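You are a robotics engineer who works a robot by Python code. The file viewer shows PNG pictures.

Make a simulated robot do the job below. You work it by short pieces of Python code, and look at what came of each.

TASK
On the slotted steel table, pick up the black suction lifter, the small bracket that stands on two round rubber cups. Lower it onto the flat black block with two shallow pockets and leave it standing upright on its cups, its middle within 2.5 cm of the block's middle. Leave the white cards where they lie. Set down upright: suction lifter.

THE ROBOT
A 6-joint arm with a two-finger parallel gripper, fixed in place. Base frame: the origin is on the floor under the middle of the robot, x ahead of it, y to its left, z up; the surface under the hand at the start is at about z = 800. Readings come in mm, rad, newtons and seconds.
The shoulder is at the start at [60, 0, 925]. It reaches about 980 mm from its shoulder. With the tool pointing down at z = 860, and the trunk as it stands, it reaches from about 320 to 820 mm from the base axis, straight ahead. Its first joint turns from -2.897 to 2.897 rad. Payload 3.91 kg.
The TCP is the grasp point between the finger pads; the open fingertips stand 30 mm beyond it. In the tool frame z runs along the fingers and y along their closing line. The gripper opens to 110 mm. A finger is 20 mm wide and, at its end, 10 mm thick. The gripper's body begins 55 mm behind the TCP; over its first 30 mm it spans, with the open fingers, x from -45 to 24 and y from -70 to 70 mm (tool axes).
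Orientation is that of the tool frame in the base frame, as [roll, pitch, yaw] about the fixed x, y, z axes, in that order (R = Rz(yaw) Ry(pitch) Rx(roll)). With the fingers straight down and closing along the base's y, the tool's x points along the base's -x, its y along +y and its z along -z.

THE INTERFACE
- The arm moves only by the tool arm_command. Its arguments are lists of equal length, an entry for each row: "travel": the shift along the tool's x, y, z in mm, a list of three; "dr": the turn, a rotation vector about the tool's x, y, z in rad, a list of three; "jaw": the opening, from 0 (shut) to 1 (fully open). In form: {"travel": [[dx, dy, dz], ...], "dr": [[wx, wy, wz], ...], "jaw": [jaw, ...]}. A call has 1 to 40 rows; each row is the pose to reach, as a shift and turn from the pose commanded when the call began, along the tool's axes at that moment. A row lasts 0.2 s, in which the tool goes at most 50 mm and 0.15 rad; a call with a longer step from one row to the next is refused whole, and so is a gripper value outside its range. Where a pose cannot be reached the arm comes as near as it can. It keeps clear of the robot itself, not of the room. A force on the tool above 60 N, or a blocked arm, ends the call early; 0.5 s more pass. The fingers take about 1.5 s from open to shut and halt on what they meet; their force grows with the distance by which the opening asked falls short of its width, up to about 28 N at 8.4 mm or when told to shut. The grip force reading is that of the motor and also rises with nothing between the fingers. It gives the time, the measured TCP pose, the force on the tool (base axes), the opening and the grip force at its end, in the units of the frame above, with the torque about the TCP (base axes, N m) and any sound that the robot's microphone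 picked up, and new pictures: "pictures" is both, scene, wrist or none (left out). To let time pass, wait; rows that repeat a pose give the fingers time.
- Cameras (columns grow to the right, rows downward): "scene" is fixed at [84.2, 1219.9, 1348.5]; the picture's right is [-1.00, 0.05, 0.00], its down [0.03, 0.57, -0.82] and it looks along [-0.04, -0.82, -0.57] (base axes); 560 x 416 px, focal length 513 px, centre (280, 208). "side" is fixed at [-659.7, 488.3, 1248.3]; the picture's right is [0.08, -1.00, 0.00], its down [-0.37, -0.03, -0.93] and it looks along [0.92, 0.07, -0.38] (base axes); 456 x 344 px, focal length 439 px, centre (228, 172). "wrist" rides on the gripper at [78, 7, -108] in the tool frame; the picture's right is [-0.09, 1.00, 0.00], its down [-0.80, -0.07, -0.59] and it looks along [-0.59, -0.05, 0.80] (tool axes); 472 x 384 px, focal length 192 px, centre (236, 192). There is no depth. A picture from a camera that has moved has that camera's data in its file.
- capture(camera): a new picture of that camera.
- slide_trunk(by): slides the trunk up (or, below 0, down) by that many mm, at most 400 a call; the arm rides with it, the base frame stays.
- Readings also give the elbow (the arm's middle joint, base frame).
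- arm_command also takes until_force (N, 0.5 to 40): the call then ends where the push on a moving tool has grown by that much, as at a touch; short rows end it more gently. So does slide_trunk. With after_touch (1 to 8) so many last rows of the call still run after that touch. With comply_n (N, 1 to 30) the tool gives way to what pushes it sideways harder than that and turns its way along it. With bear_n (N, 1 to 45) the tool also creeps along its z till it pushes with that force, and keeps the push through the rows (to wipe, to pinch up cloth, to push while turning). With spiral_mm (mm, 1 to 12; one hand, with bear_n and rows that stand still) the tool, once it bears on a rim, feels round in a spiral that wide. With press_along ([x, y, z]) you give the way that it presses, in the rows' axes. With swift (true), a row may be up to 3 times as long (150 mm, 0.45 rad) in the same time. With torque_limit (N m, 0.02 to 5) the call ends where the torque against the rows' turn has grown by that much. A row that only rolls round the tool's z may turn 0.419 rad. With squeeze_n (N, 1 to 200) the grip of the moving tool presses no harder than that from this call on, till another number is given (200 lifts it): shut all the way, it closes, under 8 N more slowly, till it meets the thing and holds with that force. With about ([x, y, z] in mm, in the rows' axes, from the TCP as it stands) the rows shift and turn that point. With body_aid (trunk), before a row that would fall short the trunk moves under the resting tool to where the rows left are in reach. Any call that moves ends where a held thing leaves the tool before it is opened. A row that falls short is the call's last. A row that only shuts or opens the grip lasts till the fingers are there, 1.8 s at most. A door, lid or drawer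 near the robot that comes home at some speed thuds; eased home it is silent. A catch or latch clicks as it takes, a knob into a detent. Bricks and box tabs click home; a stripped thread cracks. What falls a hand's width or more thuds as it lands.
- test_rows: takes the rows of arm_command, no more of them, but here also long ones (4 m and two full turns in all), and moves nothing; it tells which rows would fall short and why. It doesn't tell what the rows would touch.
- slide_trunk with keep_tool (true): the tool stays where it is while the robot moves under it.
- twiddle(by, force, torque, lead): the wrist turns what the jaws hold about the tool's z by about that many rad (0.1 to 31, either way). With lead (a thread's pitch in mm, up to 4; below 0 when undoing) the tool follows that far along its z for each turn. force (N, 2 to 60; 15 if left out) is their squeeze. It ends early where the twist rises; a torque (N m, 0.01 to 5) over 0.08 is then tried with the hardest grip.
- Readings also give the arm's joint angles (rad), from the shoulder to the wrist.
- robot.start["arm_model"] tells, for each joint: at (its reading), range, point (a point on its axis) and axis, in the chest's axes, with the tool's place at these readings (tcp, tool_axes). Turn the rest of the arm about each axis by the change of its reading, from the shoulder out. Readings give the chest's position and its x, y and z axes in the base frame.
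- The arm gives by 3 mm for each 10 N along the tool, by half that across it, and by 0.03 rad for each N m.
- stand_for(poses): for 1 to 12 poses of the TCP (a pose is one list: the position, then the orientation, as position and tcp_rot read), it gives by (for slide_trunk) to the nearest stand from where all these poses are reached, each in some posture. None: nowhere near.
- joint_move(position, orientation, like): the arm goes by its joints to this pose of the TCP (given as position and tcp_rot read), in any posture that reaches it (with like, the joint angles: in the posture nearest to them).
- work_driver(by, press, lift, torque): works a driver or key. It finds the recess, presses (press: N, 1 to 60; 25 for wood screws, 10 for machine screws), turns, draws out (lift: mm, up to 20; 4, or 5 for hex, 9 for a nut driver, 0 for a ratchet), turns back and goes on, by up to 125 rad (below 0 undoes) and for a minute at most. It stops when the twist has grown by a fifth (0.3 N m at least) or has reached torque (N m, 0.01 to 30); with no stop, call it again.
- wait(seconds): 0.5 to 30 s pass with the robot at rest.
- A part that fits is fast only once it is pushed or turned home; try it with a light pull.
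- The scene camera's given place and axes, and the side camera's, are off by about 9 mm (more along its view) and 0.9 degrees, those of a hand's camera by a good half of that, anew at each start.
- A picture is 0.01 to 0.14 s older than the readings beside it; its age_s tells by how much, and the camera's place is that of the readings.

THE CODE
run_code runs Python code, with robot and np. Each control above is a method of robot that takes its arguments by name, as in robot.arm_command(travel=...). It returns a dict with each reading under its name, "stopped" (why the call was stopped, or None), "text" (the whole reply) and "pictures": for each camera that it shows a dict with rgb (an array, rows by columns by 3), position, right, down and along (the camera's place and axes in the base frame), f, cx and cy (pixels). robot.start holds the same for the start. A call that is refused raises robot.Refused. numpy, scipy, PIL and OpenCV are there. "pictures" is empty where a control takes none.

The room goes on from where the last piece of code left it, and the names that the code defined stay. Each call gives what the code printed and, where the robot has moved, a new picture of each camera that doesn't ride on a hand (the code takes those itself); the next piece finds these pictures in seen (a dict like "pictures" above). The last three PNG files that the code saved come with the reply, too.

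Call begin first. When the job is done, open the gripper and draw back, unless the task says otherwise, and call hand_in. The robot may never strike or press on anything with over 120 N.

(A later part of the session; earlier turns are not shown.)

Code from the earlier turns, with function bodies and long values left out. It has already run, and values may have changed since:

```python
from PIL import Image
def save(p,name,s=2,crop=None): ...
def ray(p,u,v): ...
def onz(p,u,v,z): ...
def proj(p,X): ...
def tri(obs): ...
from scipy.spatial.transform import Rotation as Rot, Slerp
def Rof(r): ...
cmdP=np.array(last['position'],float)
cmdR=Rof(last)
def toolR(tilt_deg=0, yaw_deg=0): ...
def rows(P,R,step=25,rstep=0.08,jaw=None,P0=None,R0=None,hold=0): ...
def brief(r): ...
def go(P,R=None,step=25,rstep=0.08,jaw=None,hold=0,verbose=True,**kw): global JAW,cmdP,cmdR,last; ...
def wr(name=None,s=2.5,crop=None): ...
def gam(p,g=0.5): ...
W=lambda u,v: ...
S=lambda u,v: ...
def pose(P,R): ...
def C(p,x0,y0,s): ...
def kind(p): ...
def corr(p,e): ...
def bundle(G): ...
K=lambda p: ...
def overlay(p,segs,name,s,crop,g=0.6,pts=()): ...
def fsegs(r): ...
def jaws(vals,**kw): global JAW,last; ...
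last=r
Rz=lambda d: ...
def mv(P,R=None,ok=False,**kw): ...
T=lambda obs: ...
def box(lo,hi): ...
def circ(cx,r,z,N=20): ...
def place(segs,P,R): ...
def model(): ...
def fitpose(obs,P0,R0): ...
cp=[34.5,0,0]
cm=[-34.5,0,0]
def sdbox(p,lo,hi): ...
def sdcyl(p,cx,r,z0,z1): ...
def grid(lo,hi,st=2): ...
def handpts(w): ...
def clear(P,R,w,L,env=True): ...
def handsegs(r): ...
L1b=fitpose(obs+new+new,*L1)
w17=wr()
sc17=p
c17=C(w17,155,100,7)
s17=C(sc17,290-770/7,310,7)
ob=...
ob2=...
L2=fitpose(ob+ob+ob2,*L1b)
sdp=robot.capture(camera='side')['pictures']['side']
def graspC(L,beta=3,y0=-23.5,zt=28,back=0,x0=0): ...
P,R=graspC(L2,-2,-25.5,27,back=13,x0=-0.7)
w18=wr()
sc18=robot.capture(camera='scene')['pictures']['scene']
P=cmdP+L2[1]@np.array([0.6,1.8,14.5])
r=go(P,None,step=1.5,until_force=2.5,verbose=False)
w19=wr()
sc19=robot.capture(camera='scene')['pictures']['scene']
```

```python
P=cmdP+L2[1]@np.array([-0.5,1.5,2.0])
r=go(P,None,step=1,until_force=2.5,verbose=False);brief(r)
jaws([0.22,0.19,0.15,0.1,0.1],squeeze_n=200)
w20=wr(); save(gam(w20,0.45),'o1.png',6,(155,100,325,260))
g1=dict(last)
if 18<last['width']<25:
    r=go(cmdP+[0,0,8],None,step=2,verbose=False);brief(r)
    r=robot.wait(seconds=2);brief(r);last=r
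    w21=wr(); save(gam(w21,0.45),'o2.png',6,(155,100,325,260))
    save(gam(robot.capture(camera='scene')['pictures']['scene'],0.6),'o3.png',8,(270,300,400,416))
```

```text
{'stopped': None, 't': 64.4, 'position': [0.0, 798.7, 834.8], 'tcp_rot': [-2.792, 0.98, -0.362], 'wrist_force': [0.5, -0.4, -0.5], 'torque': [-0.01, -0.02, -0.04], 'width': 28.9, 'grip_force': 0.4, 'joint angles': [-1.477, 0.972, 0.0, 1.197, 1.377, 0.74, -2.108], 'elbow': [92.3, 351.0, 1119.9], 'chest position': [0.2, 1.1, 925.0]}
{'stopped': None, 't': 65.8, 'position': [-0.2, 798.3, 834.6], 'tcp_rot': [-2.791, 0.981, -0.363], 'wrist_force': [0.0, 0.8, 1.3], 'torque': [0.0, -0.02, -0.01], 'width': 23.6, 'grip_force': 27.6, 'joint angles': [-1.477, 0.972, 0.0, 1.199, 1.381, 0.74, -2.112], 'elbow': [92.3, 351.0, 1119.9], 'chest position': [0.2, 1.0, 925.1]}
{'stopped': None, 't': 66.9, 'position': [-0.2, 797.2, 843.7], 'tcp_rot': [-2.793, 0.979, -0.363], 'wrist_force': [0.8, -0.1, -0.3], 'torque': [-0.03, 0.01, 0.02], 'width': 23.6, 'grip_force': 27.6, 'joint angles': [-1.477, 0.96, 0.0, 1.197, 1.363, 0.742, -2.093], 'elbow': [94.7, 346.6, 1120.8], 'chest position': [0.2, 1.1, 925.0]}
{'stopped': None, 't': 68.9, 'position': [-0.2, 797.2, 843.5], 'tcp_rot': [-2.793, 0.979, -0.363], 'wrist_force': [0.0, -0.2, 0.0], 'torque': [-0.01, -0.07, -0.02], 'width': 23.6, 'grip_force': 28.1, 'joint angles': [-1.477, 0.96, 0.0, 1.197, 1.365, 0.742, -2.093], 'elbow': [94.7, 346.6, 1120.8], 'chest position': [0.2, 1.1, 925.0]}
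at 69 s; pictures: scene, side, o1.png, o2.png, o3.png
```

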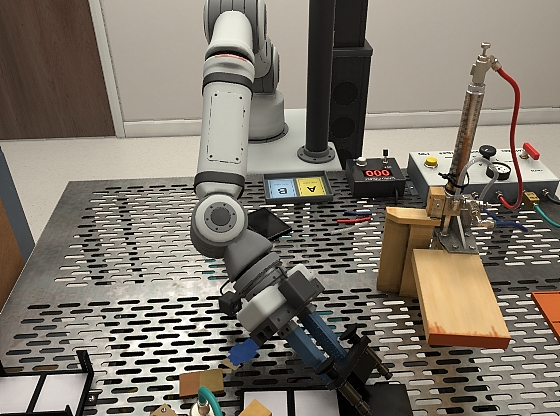

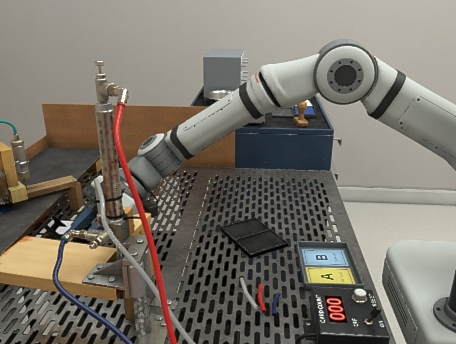

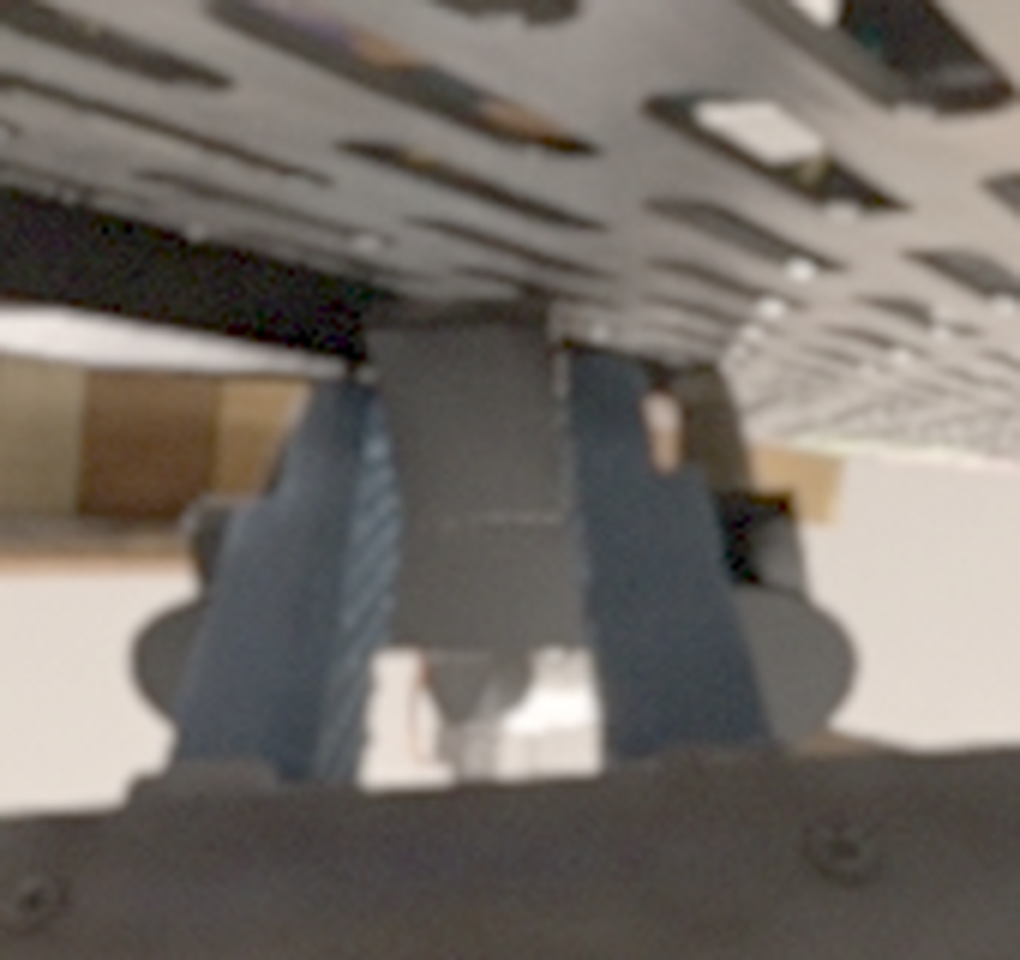

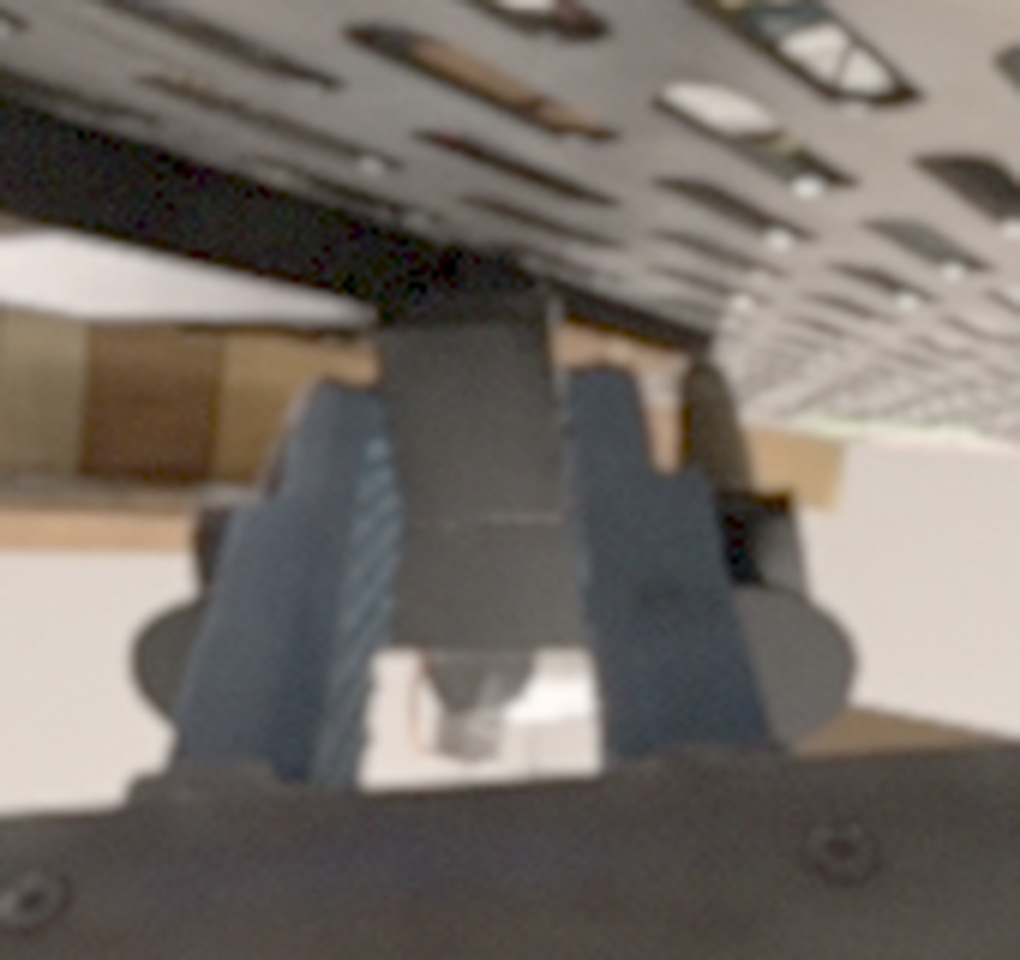

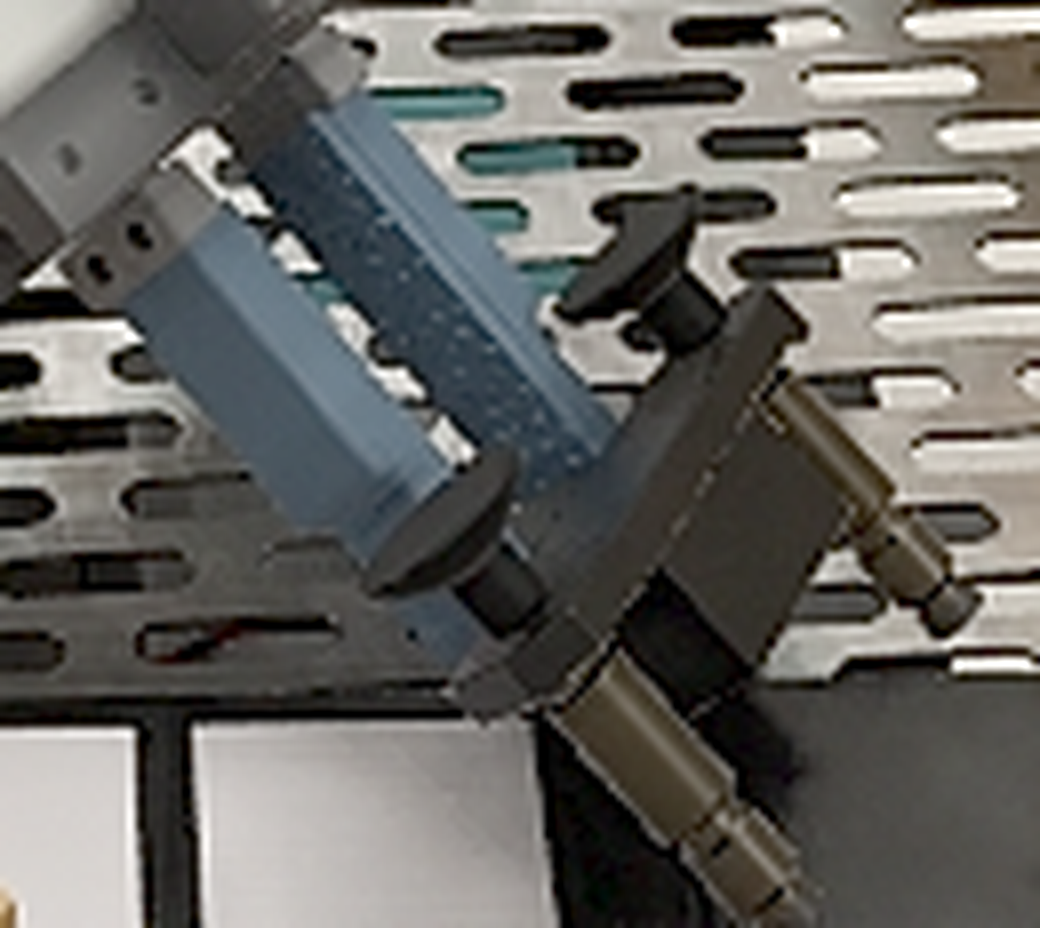

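```python
Pt=np.array(g1['position']);Rt=Rof(g1)
inh=(Rt.T@(L2[0]-Pt),Rt.T@L2[1]); print(inh)
def RL(az,el):
    az,el=np.radians([az,el]);z=np.array([np.cos(az)*np.cos(el),np.sin(az)*np.cos(el),np.sin(el)]);x=np.array([-np.sin(az),np.cos(az),0]);return np.c_[x,np.cross(z,x),z]
def restpose(xy,az,el):
    R=RL(az,el);pts=np.array([p for s in model() for p in s])@R.T
    c=R@[0,2,35];return np.array([xy[0]-c[0],xy[1]-c[1],800-pts[:,2].min()]),R
def toolfor(L,inh):
    R=L[1]@inh[1].T;return L[0]-R@inh[0],R
L3=restpose((190,630),150,-38.6);P3,R3=toolfor(L3,inh);print(L3,P3)
print(robot.test_rows(**rows(P3,R3))['text'])
def chk(r,w):
    if r['stopped'] or abs(r['width']-w)>2: raise RuntimeError('stop')
r=go(cmdP+[0,0,7],None,step=3,verbose=False);chk(r,23.6)
r=go(cmdP+[25,-75,0],None,step=5,verbose=False);brief(r);chk(r,23.6)
w22=wr(); save(gam(w22,0.45),'o2.png',6,(155,100,325,260))
```

```text
(array([-23.43,   1.38,   1.27]), array([[ 0.  , -1.  ,  0.04],
       [ 1.  ,  0.  ,  0.01],
       [-0.01,  0.04,  1.  ]]))
(array([214.77, 615.7 , 850.93]), array([[-0.5 , -0.54, -0.68],
       [-0.87,  0.31,  0.39],
       [ 0.  ,  0.78, -0.62]])) [228.31 609.38 832.78]
every row is in reach
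{'stopped': None, 't': 73.4, 'position': [24.0, 723.7, 848.0], 'tcp_rot': [-2.793, 0.979, -0.363], 'wrist_force': [-0.4, 0.2, -1.2], 'torque': [-0.02, 0.01, -0.03], 'width': 23.6, 'grip_force': 28.1, 'joint angles': [-1.424, 0.789, 0.0, 1.531, 1.511, 0.761, -2.337], 'elbow': [104.0, 305.2, 1177.8], 'chest position': [0.2, 1.0, 925.0]}
at 73 s; pictures: scene, side, o2.png
```

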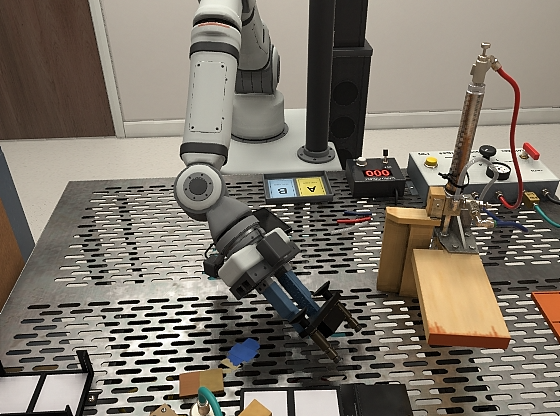

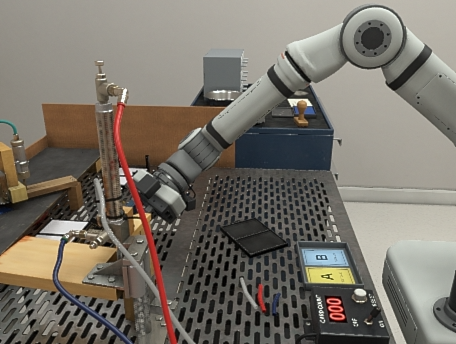

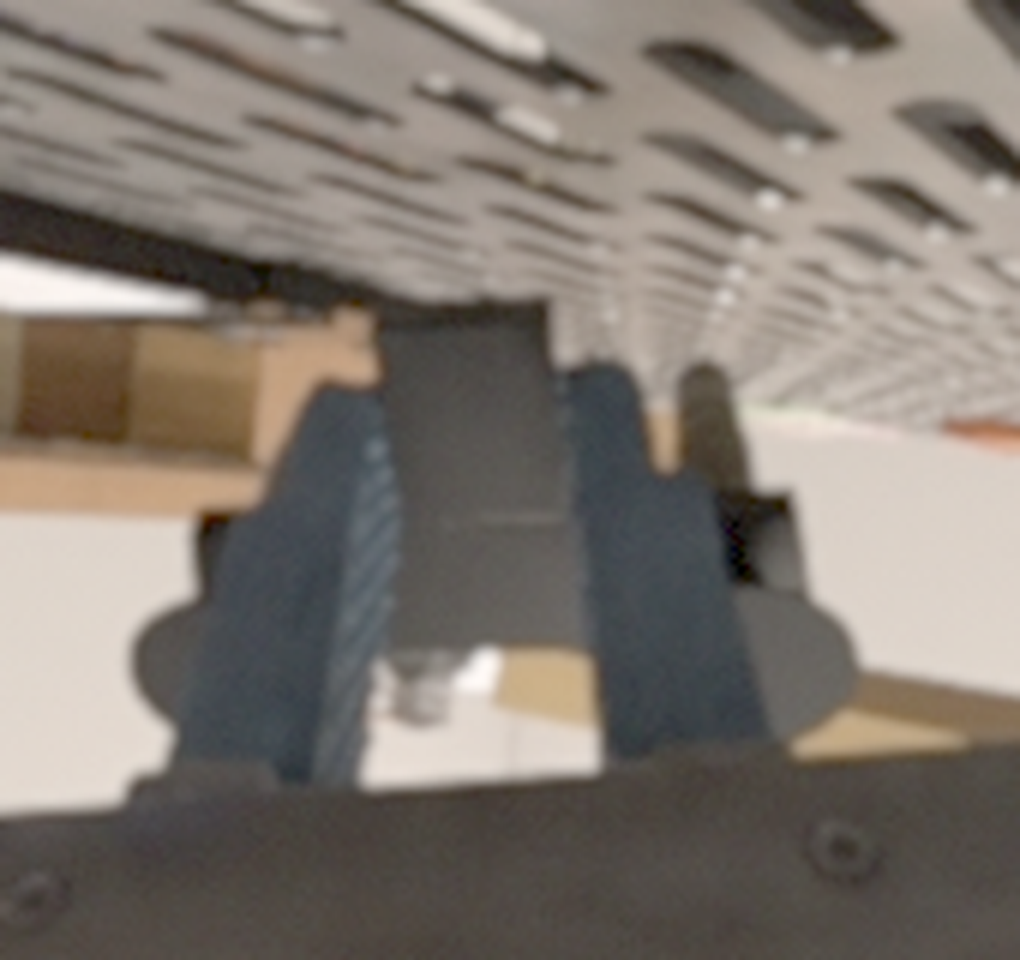

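```python
def graspF3(L,back=0,s=1,yt=-9,z0=35,x0=0):
    z=np.array([0,-1.,0]);x=np.array([s*1.,0,0]);y=np.cross(z,x)
    return L[0]+L[1]@np.array([x0,yt+30+back,z0]),L[1]@np.c_[x,y,z]
def graspF2(L,back=0,s=1,zt=30,y0=2,x0=0):
    z=np.array([0,0,-1.]);x=np.array([s*1.,0,0]);y=np.cross(z,x)
    return L[0]+L[1]@np.array([x0,y0,zt+30+back]),L[1]@np.c_[x,y,z]
L4=restpose((200,620),150,55.7)
for nm,(P,R) in dict(a=graspF3(L3),a2=graspF3(L3,50),b=graspF3(L4),b2=graspF3(L4,50),c=graspF2(L4),c2=graspF2(L4,60)).items():
    print(nm,P,robot.stand_for(poses=[pose(P,R)])['text'],robot.test_rows(**rows(P,R))['text'])
print(clear(*graspF3(L3),39,L3));print(clear(*graspF3(L4),39,L4));print(clear(*graspF2(L4),30,L4))
r=go(P3+[0,0,14],R3,step=7,rstep=0.02,verbose=False);brief(r);chk(r,23.6)
w23=wr(); save(gam(w23,0.45),'o2.png',6,(155,100,325,260))
```

```text
a [179.73 635.93 845.51] by: 0.0 every row is in reach
a2 [152.72 651.52 884.58] by: 100.0 every row is in reach
b [213.59 612.15 848.64] by: 0.0 every row is in reach
b2 [249.36 591.5  876.81] by: 0.0 every row is in reach
c [187.8  627.04 858.58] by: 100.0 every row is in reach
c2 [158.52 643.95 908.15] by: 100.0 every row is in reach
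{'f+': {'blk': 5.0, 'post': 18.2, 'table': 3.7}, 'f-': {'plate': 5.0, 'tongue': 5.4, 'blk': 11.0, 'cup': 10.3, 'stem': 17.5, 'post': 21.0}, 'body': {}, 'back': {}, 'cam': {}}
{'f+': {'blk': 5.0, 'post': 18.2}, 'f-': {'plate': 5.0, 'tongue': 5.4, 'blk': 11.0, 'cup': 10.3, 'stem': 17.5, 'post': 21.0, 'table': 7.4}, 'body': {}, 'back': {}, 'cam': {}}
{'f+': {'plate': 4.0, 'tongue': 3.5, 'blk': 7.0, 'stem': 22.8, 'post': 21.4, 'table': 19.7}, 'f-': {'plate': 5.7, 'blk': 7.0, 'stem': 24.7, 'post': 23.5}, 'body': {}, 'back': {}, 'cam': {}}
{'stopped': None, 't': 80.6, 'position': [228.0, 607.4, 846.0], 'tcp_rot': [-3.137, 0.943, -0.532], 'wrist_force': [0.1, 0.5, -1.0], 'torque': [0.01, -0.01, 0.0], 'width': 23.6, 'grip_force': 27.3, 'joint angles': [-1.035, 0.773, 0.0, 1.525, 1.075, 1.169, -2.201], 'elbow': [216.5, 262.8, 1183.6], 'chest position': [0.3, 1.0, 925.0]}
at 81 s; pictures: scene, side, o2.png
```

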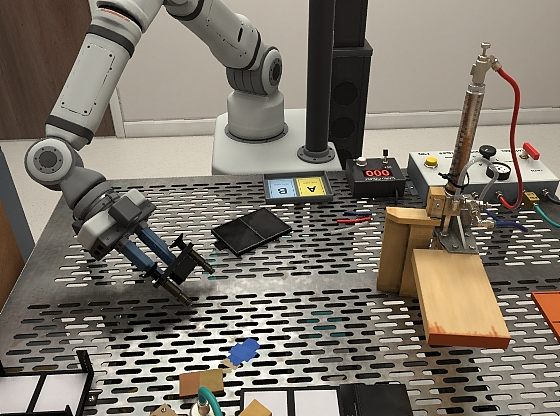

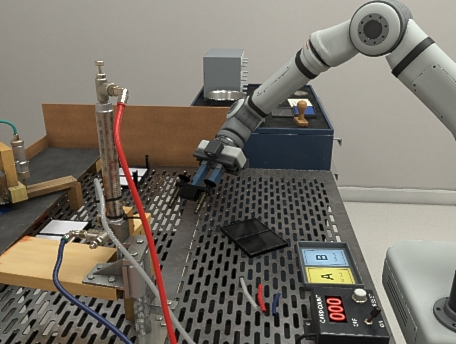

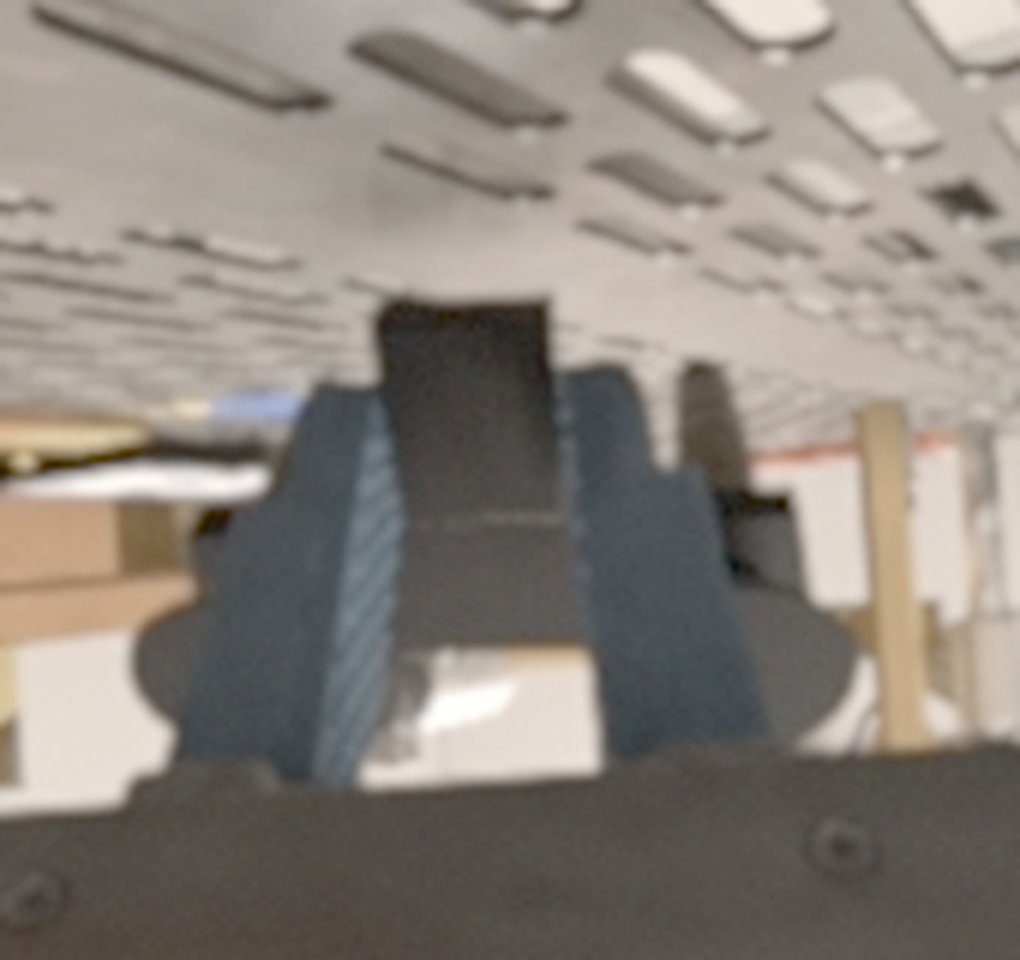

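```python
r=go(cmdP+[0,0,-8],None,step=2,until_force=3,verbose=False);brief(r)
if not r['stopped']:
    r=go(cmdP+[0,0,-10],None,step=0.7,until_force=2.5,verbose=False);brief(r)
r=robot.wait(seconds=1);brief(r);last=r
w24=wr(); save(gam(w24,0.45),'o2.png',6,(155,100,325,260))
save(gam(robot.capture(camera='scene')['pictures']['scene'],0.6),'o3.png',8,(110,220,240,330))
```

```text
{'stopped': None, 't': 81.8, 'position': [228.2, 608.2, 836.9], 'tcp_rot': [-3.137, 0.943, -0.532], 'wrist_force': [-0.3, 0.2, -0.6], 'torque': [-0.04, -0.02, 0.0], 'width': 23.6, 'grip_force': 27.1, 'joint angles': [-1.035, 0.789, 0.0, 1.525, 1.082, 1.162, -2.215], 'elbow': [220.7, 270.2, 1177.5], 'chest position': [0.3, 1.1, 925.0]}
!! t: 83.7
position: [227.4, 608.2, 834.9]
tcp_rot: [-3.133, 0.952, -0.523]
wrist_force: [-0.4, -0.3, -0.1]
torque: [0.04, 0.02, 0.04]
width: 23.6
grip_force: 27.5
joint angles: [-1.033, 0.794, 0.0, 1.525, 1.089, 1.164, -2.225]
elbow: [218.5, 266.3, 1176.8]
joints allow a turn about the tool's z of: [5.236, -0.698]
trunk travel left (down, up): [-350.0, 260.0]
chest position: [0.3, 1.0, 925.0]
chest axes: [[1.0, 0.0, -0.0001], [0.0, 1.0, 0.0], [0.0001, 0.0, 1.0]]
stopped in row 7: the force on the tool changed by as much as was asked; the commanded pose now lies on the row's line, as far along as the tool got
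{'stopped': "stopped in row 7: the force on the tool changed by as much as was asked; the commanded pose now lies on the row's line, as far along as the tool got", 't': 83.7, 'position': [227.4, 608.2, 834.9], 'tcp_rot': [-3.133, 0.952, -0.523], 'wrist_force': [-0.4, -0.3, -0.1], 'torque': [0.04, 0.02, 0.04], 'width': 23.6, 'grip_force': 27.5, 'joint angles': [-1.033, 0.794, 0.0, 1.525, 1.089, 1.164, -2.225], 'elbow': [218.5, 266.3, 1176.8], 'chest position': [0.3, 1.0, 925.0]}
{'stopped': None, 't': 84.7, 'position': [227.4, 608.2, 834.9], 'tcp_rot': [-3.13, 0.948, -0.523], 'wrist_force': [1.0, -0.3, 0.7], 'torque': [0.06, 0.04, 0.0], 'width': 23.6, 'grip_force': 27.1, 'joint angles': [-1.033, 0.794, 0.0, 1.525, 1.089, 1.164, -2.225], 'elbow': [217.8, 269.9, 1177.8], 'chest position': [0.3, 1.0, 925.0]}
at 85 s; pictures: scene, side, o2.png, o3.png
```

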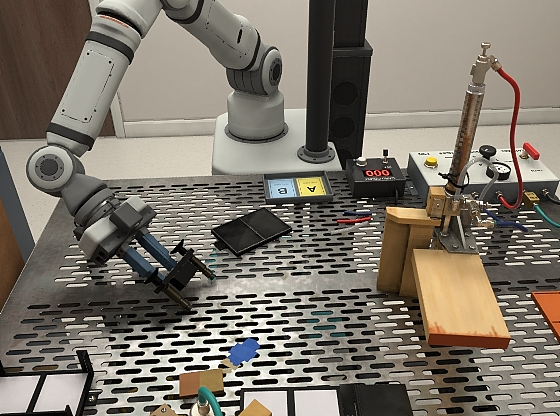

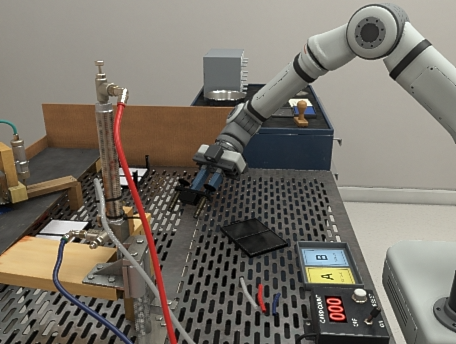

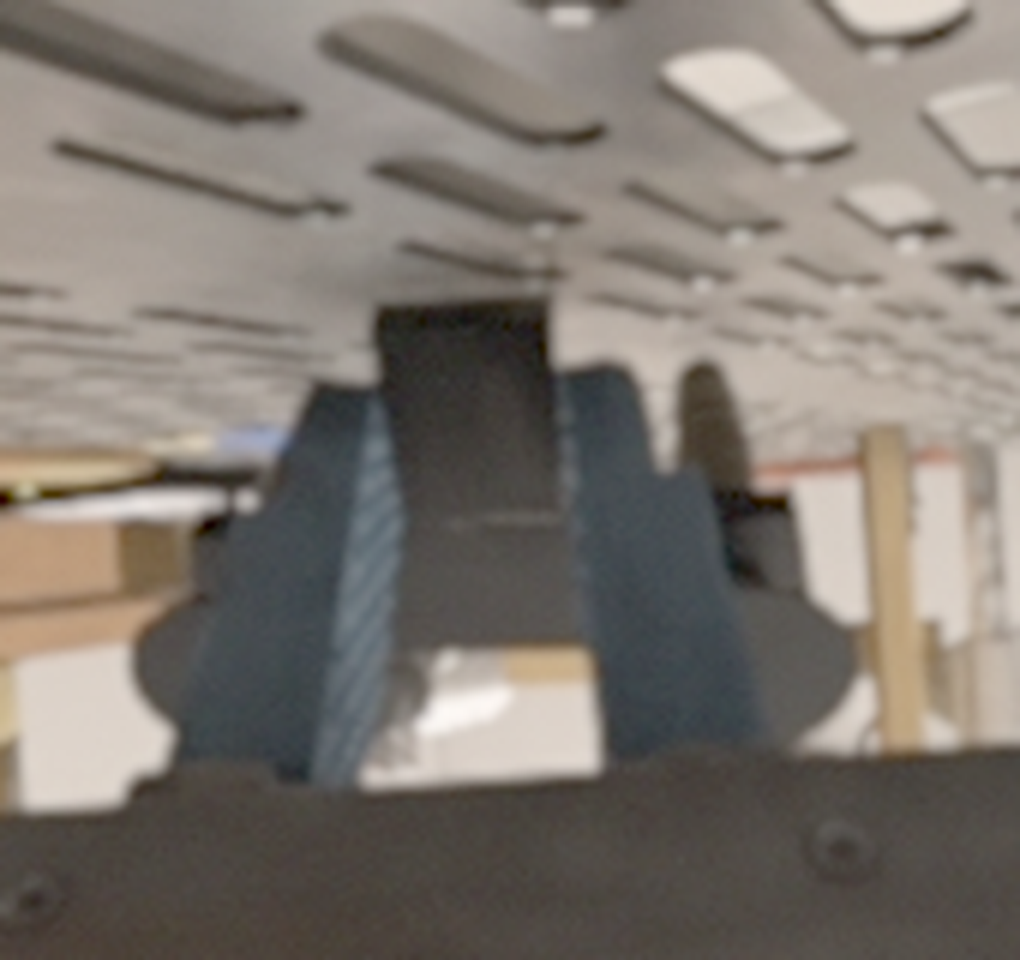

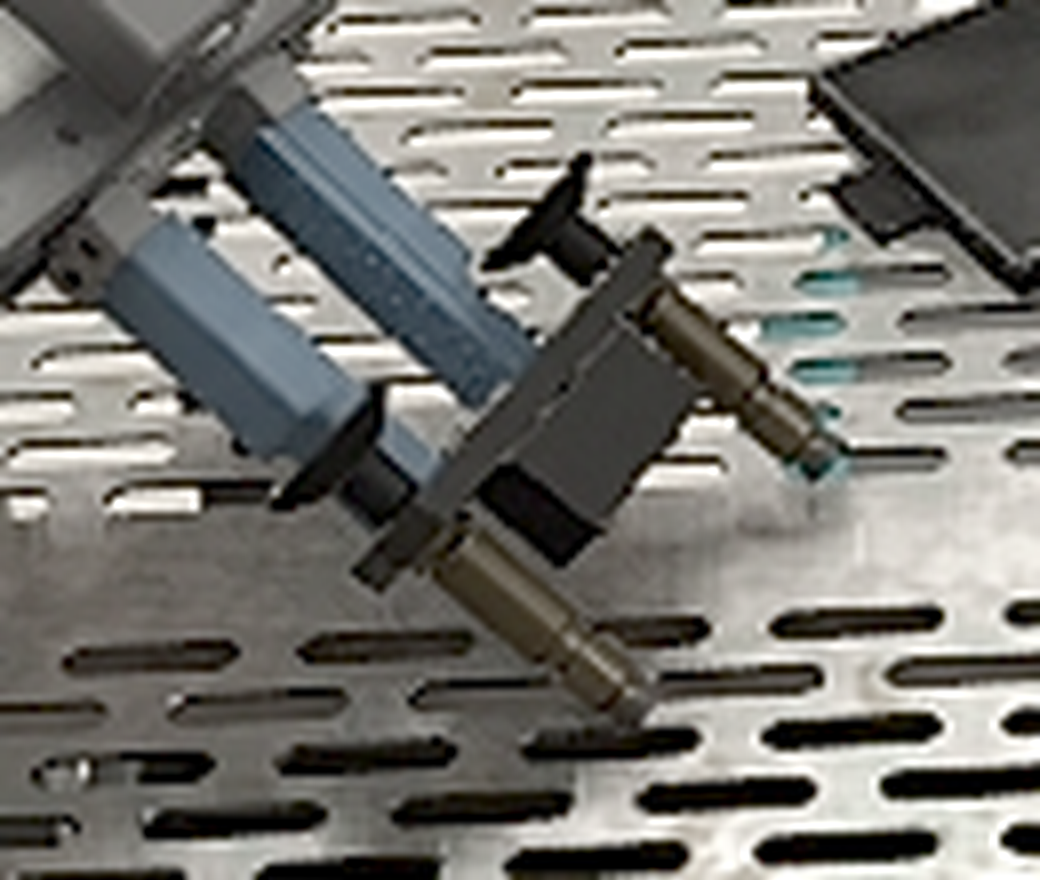

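```python
jaws([0.18,0.22,0.25,30/110,30/110,30/110])
w25=wr(); save(gam(w25,0.45),'o1.png',6,(155,100,325,260))
r=go(cmdP+cmdR@np.array([2.5,0,-8]),None,step=2,until_force=3,verbose=False);brief(r)
if not r['stopped']:
    r=go(cmdP+cmdR@np.array([2,0,-42]),None,step=4,until_force=3,verbose=False);brief(r)
w26=wr(); overlay(w26,place(model(),*L3),'o2.png',7,(155,90,325,240))
sc26=robot.capture(camera='scene')['pictures']['scene'];overlay(sc26,place(model(),*L3),'o3.png',10,(130,225,240,325))
```

```text
{'stopped': None, 't': 86.5, 'position': [227.6, 608.6, 834.8], 'tcp_rot': [3.141, 0.948, -0.538], 'wrist_force': [-0.1, -0.3, 0.8], 'torque': [-0.01, 0.01, 0.03], 'width': 29.6, 'grip_force': 0.1, 'joint angles': [-1.035, 0.794, 0.0, 1.524, 1.087, 1.162, -2.215], 'elbow': [217.8, 269.9, 1177.8], 'chest position': [0.3, 1.0, 925.0]}
{'stopped': None, 't': 88.0, 'position': [235.4, 603.8, 838.7], 'tcp_rot': [3.141, 0.948, -0.538], 'wrist_force': [0.2, 0.3, -0.1], 'torque': [-0.01, 0.01, 0.0], 'width': 29.6, 'grip_force': 0.1, 'joint angles': [-1.021, 0.789, 0.0, 1.522, 1.077, 1.175, -2.213], 'elbow': [221.7, 265.4, 1178.0], 'chest position': [0.2, 1.0, 925.0]}
{'stopped': None, 't': 90.5, 'position': [264.6, 587.0, 861.1], 'tcp_rot': [3.141, 0.948, -0.538], 'wrist_force': [-0.4, 0.1, 0.4], 'torque': [-0.02, 0.0, -0.01], 'width': 29.6, 'grip_force': 0.0, 'joint angles': [-0.963, 0.757, 0.0, 1.511, 1.033, 1.232, -2.197], 'elbow': [228.4, 249.0, 1192.5], 'chest position': [0.4, 1.0, 925.0]}
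at 90 s; pictures: scene, side, o1.png, o2.png, o3.png
```

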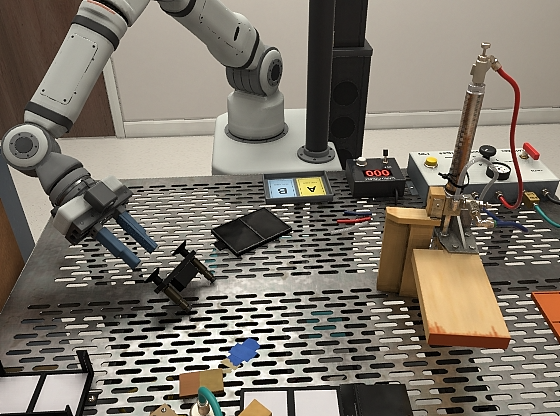

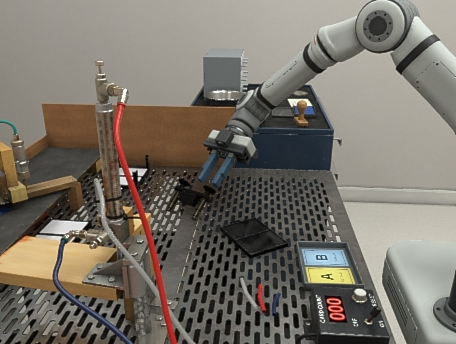

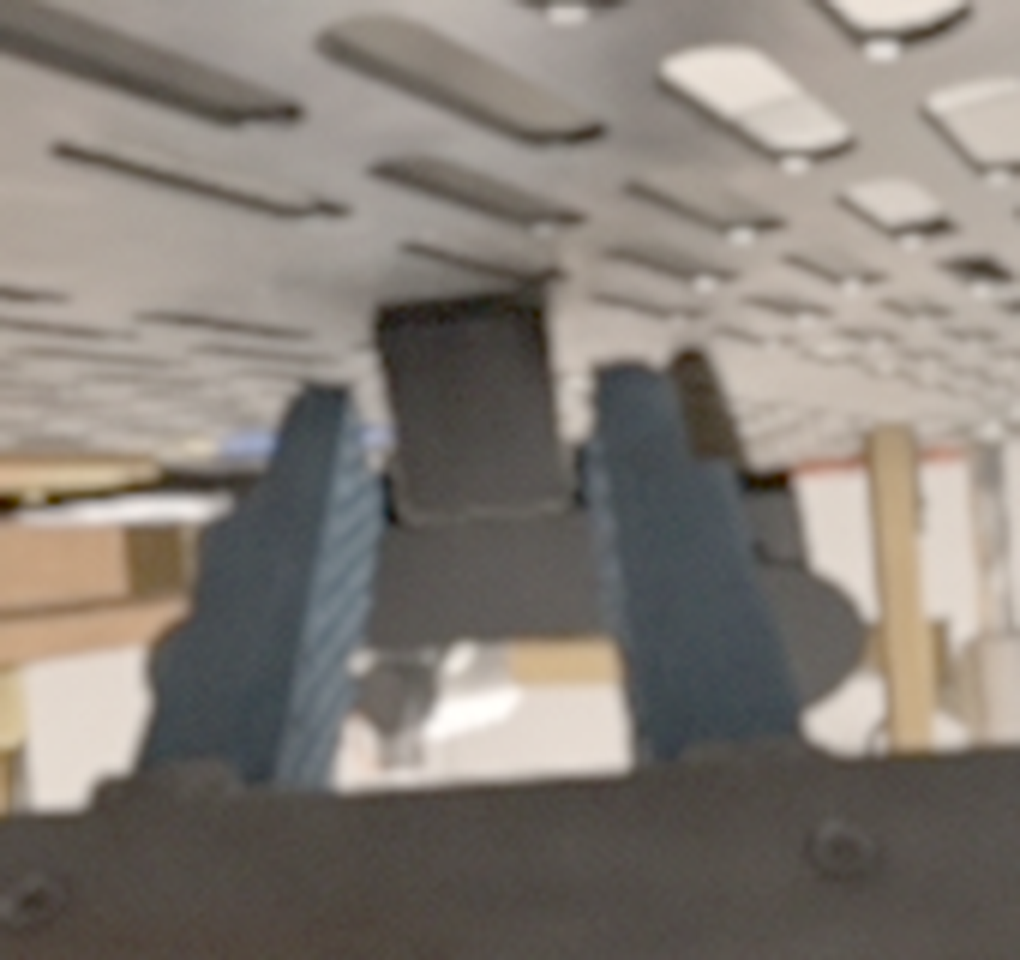

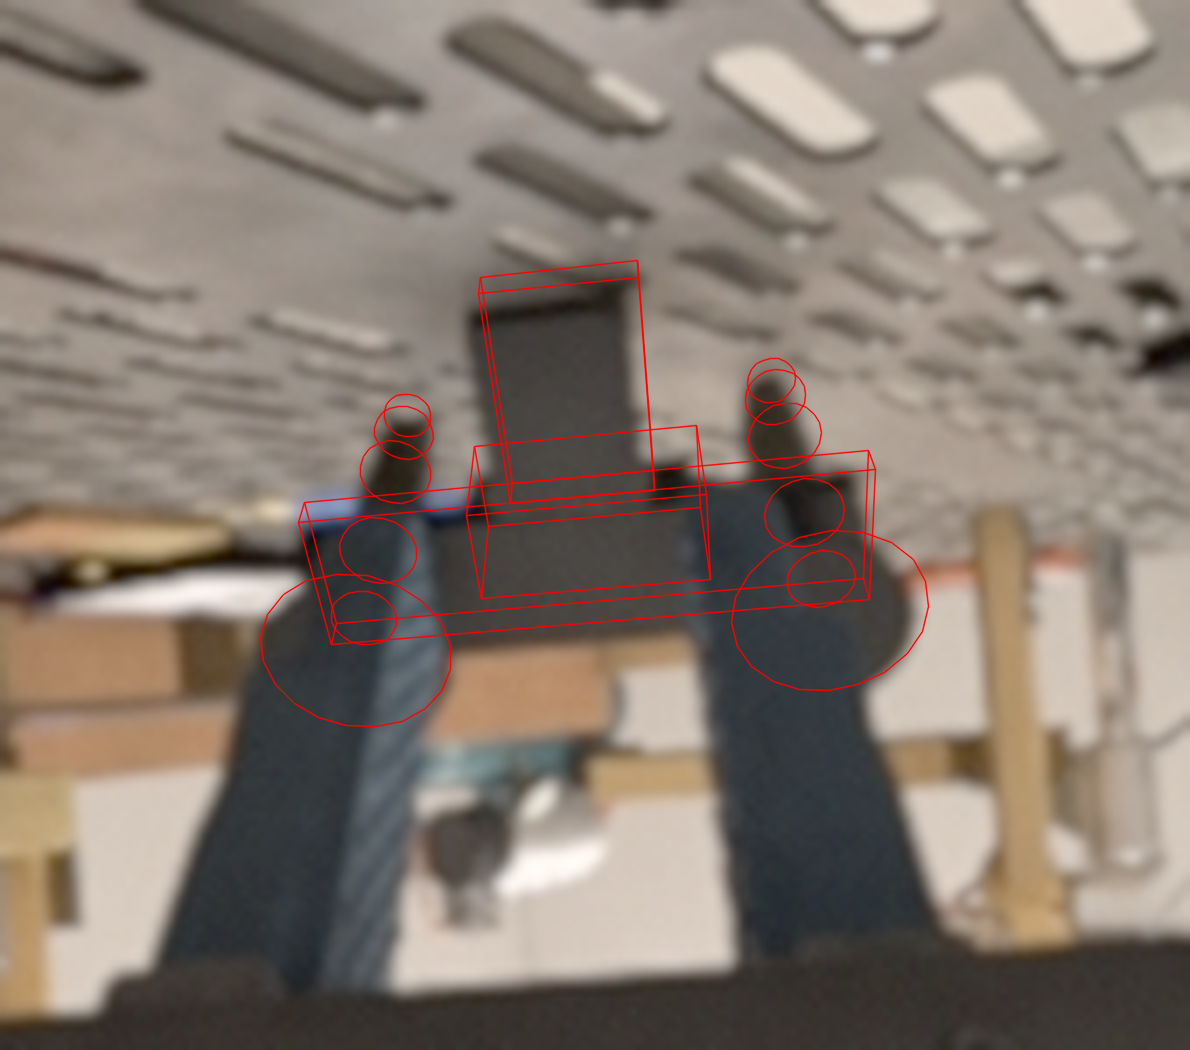

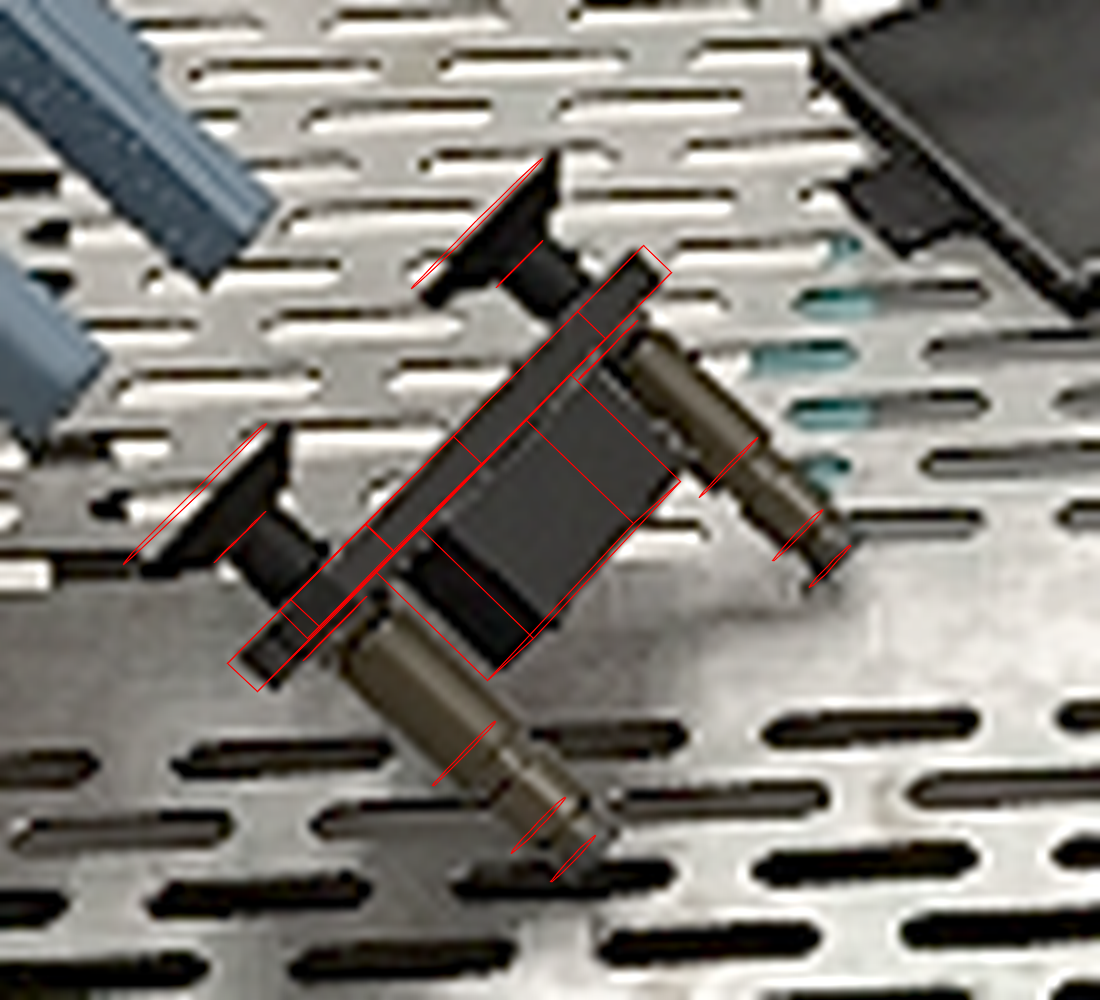

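```python
mv([270,583,930],None,step=15,jaw=44/110)
print(robot.test_rows(**rows([200,620,950],toolR(0,-30)))['text'])
mv([200,620,950],toolR(0,-30),step=15,rstep=0.1)
w27=wr(); 
P,R=graspF3(L3,55)
print(robot.test_rows(**rows(P,R))['text'])
mv(P+[0,0,20],R,step=12,rstep=0.08)
mv(P,R,step=6,until_force=5)
w28=wr(); overlay(w28,place(model(),*L3)+handsegs(last),'o2.png',7,(155,70,325,220))
overlay(w27,place(model(),*L3),'o1.png',9,(170,50,300,170))
sc28=robot.capture(camera='scene')['pictures']['scene'];overlay(sc28,place(model(),*L3)+handsegs(last),'o3.png',9,(140,210,260,325))
```

```text
{'stopped': None, 't': 91.9, 'position': [269.4, 581.2, 928.7], 'tcp_rot': [3.141, 0.948, -0.538], 'wrist_force': [1.4, 1.0, 0.5], 'torque': [0.0, 0.0, -0.02], 'width': 43.7, 'grip_force': 0.1, 'joint angles': [-0.951, 0.665, 0.0, 1.475, 0.993, 1.309, -2.086], 'elbow': [219.4, 227.0, 1217.4], 'chest position': [0.3, 1.0, 925.0]}
every row is in reach
{'stopped': None, 't': 96.0, 'position': [200.1, 619.8, 949.5], 'tcp_rot': [-3.136, 0.004, -2.1], 'wrist_force': [0.8, -0.2, -0.2], 'torque': [0.0, 0.0, 0.01], 'width': 43.7, 'grip_force': 0.1, 'joint angles': [-1.351, 0.639, 0.0, 1.216, -0.007, 1.283, 0.311], 'elbow': [116.0, 261.1, 1225.1], 'chest position': [0.2, 1.0, 925.1]}
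every row is in reach
{'stopped': None, 't': 98.3, 'position': [151.6, 653.0, 910.4], 'tcp_rot': [-2.472, -0.003, -2.089], 'wrist_force': [-0.4, 0.4, 0.0], 'torque': [0.03, 0.04, -0.01], 'width': 43.7, 'grip_force': 0.1, 'joint angles': [-1.599, 0.955, 0.0, 0.864, -0.564, 1.693, 0.583], 'elbow': [48.5, 347.3, 1126.6], 'chest position': [0.4, 1.0, 925.1]}
{'stopped': None, 't': 99.6, 'position': [148.2, 654.5, 889.0], 'tcp_rot': [-2.464, 0.001, -2.097], 'wrist_force': [0.9, 0.0, 0.0], 'torque': [0.0, 0.0, 0.01], 'width': 43.7, 'grip_force': 0.1, 'joint angles': [-1.602, 0.977, 0.0, 0.883, -0.564, 1.667, 0.616], 'elbow': [49.9, 353.5, 1119.1], 'chest position': [0.1, 1.1, 925.0]}
at 100 s; pictures: scene, side, o2.png, o1.png, o3.png
```

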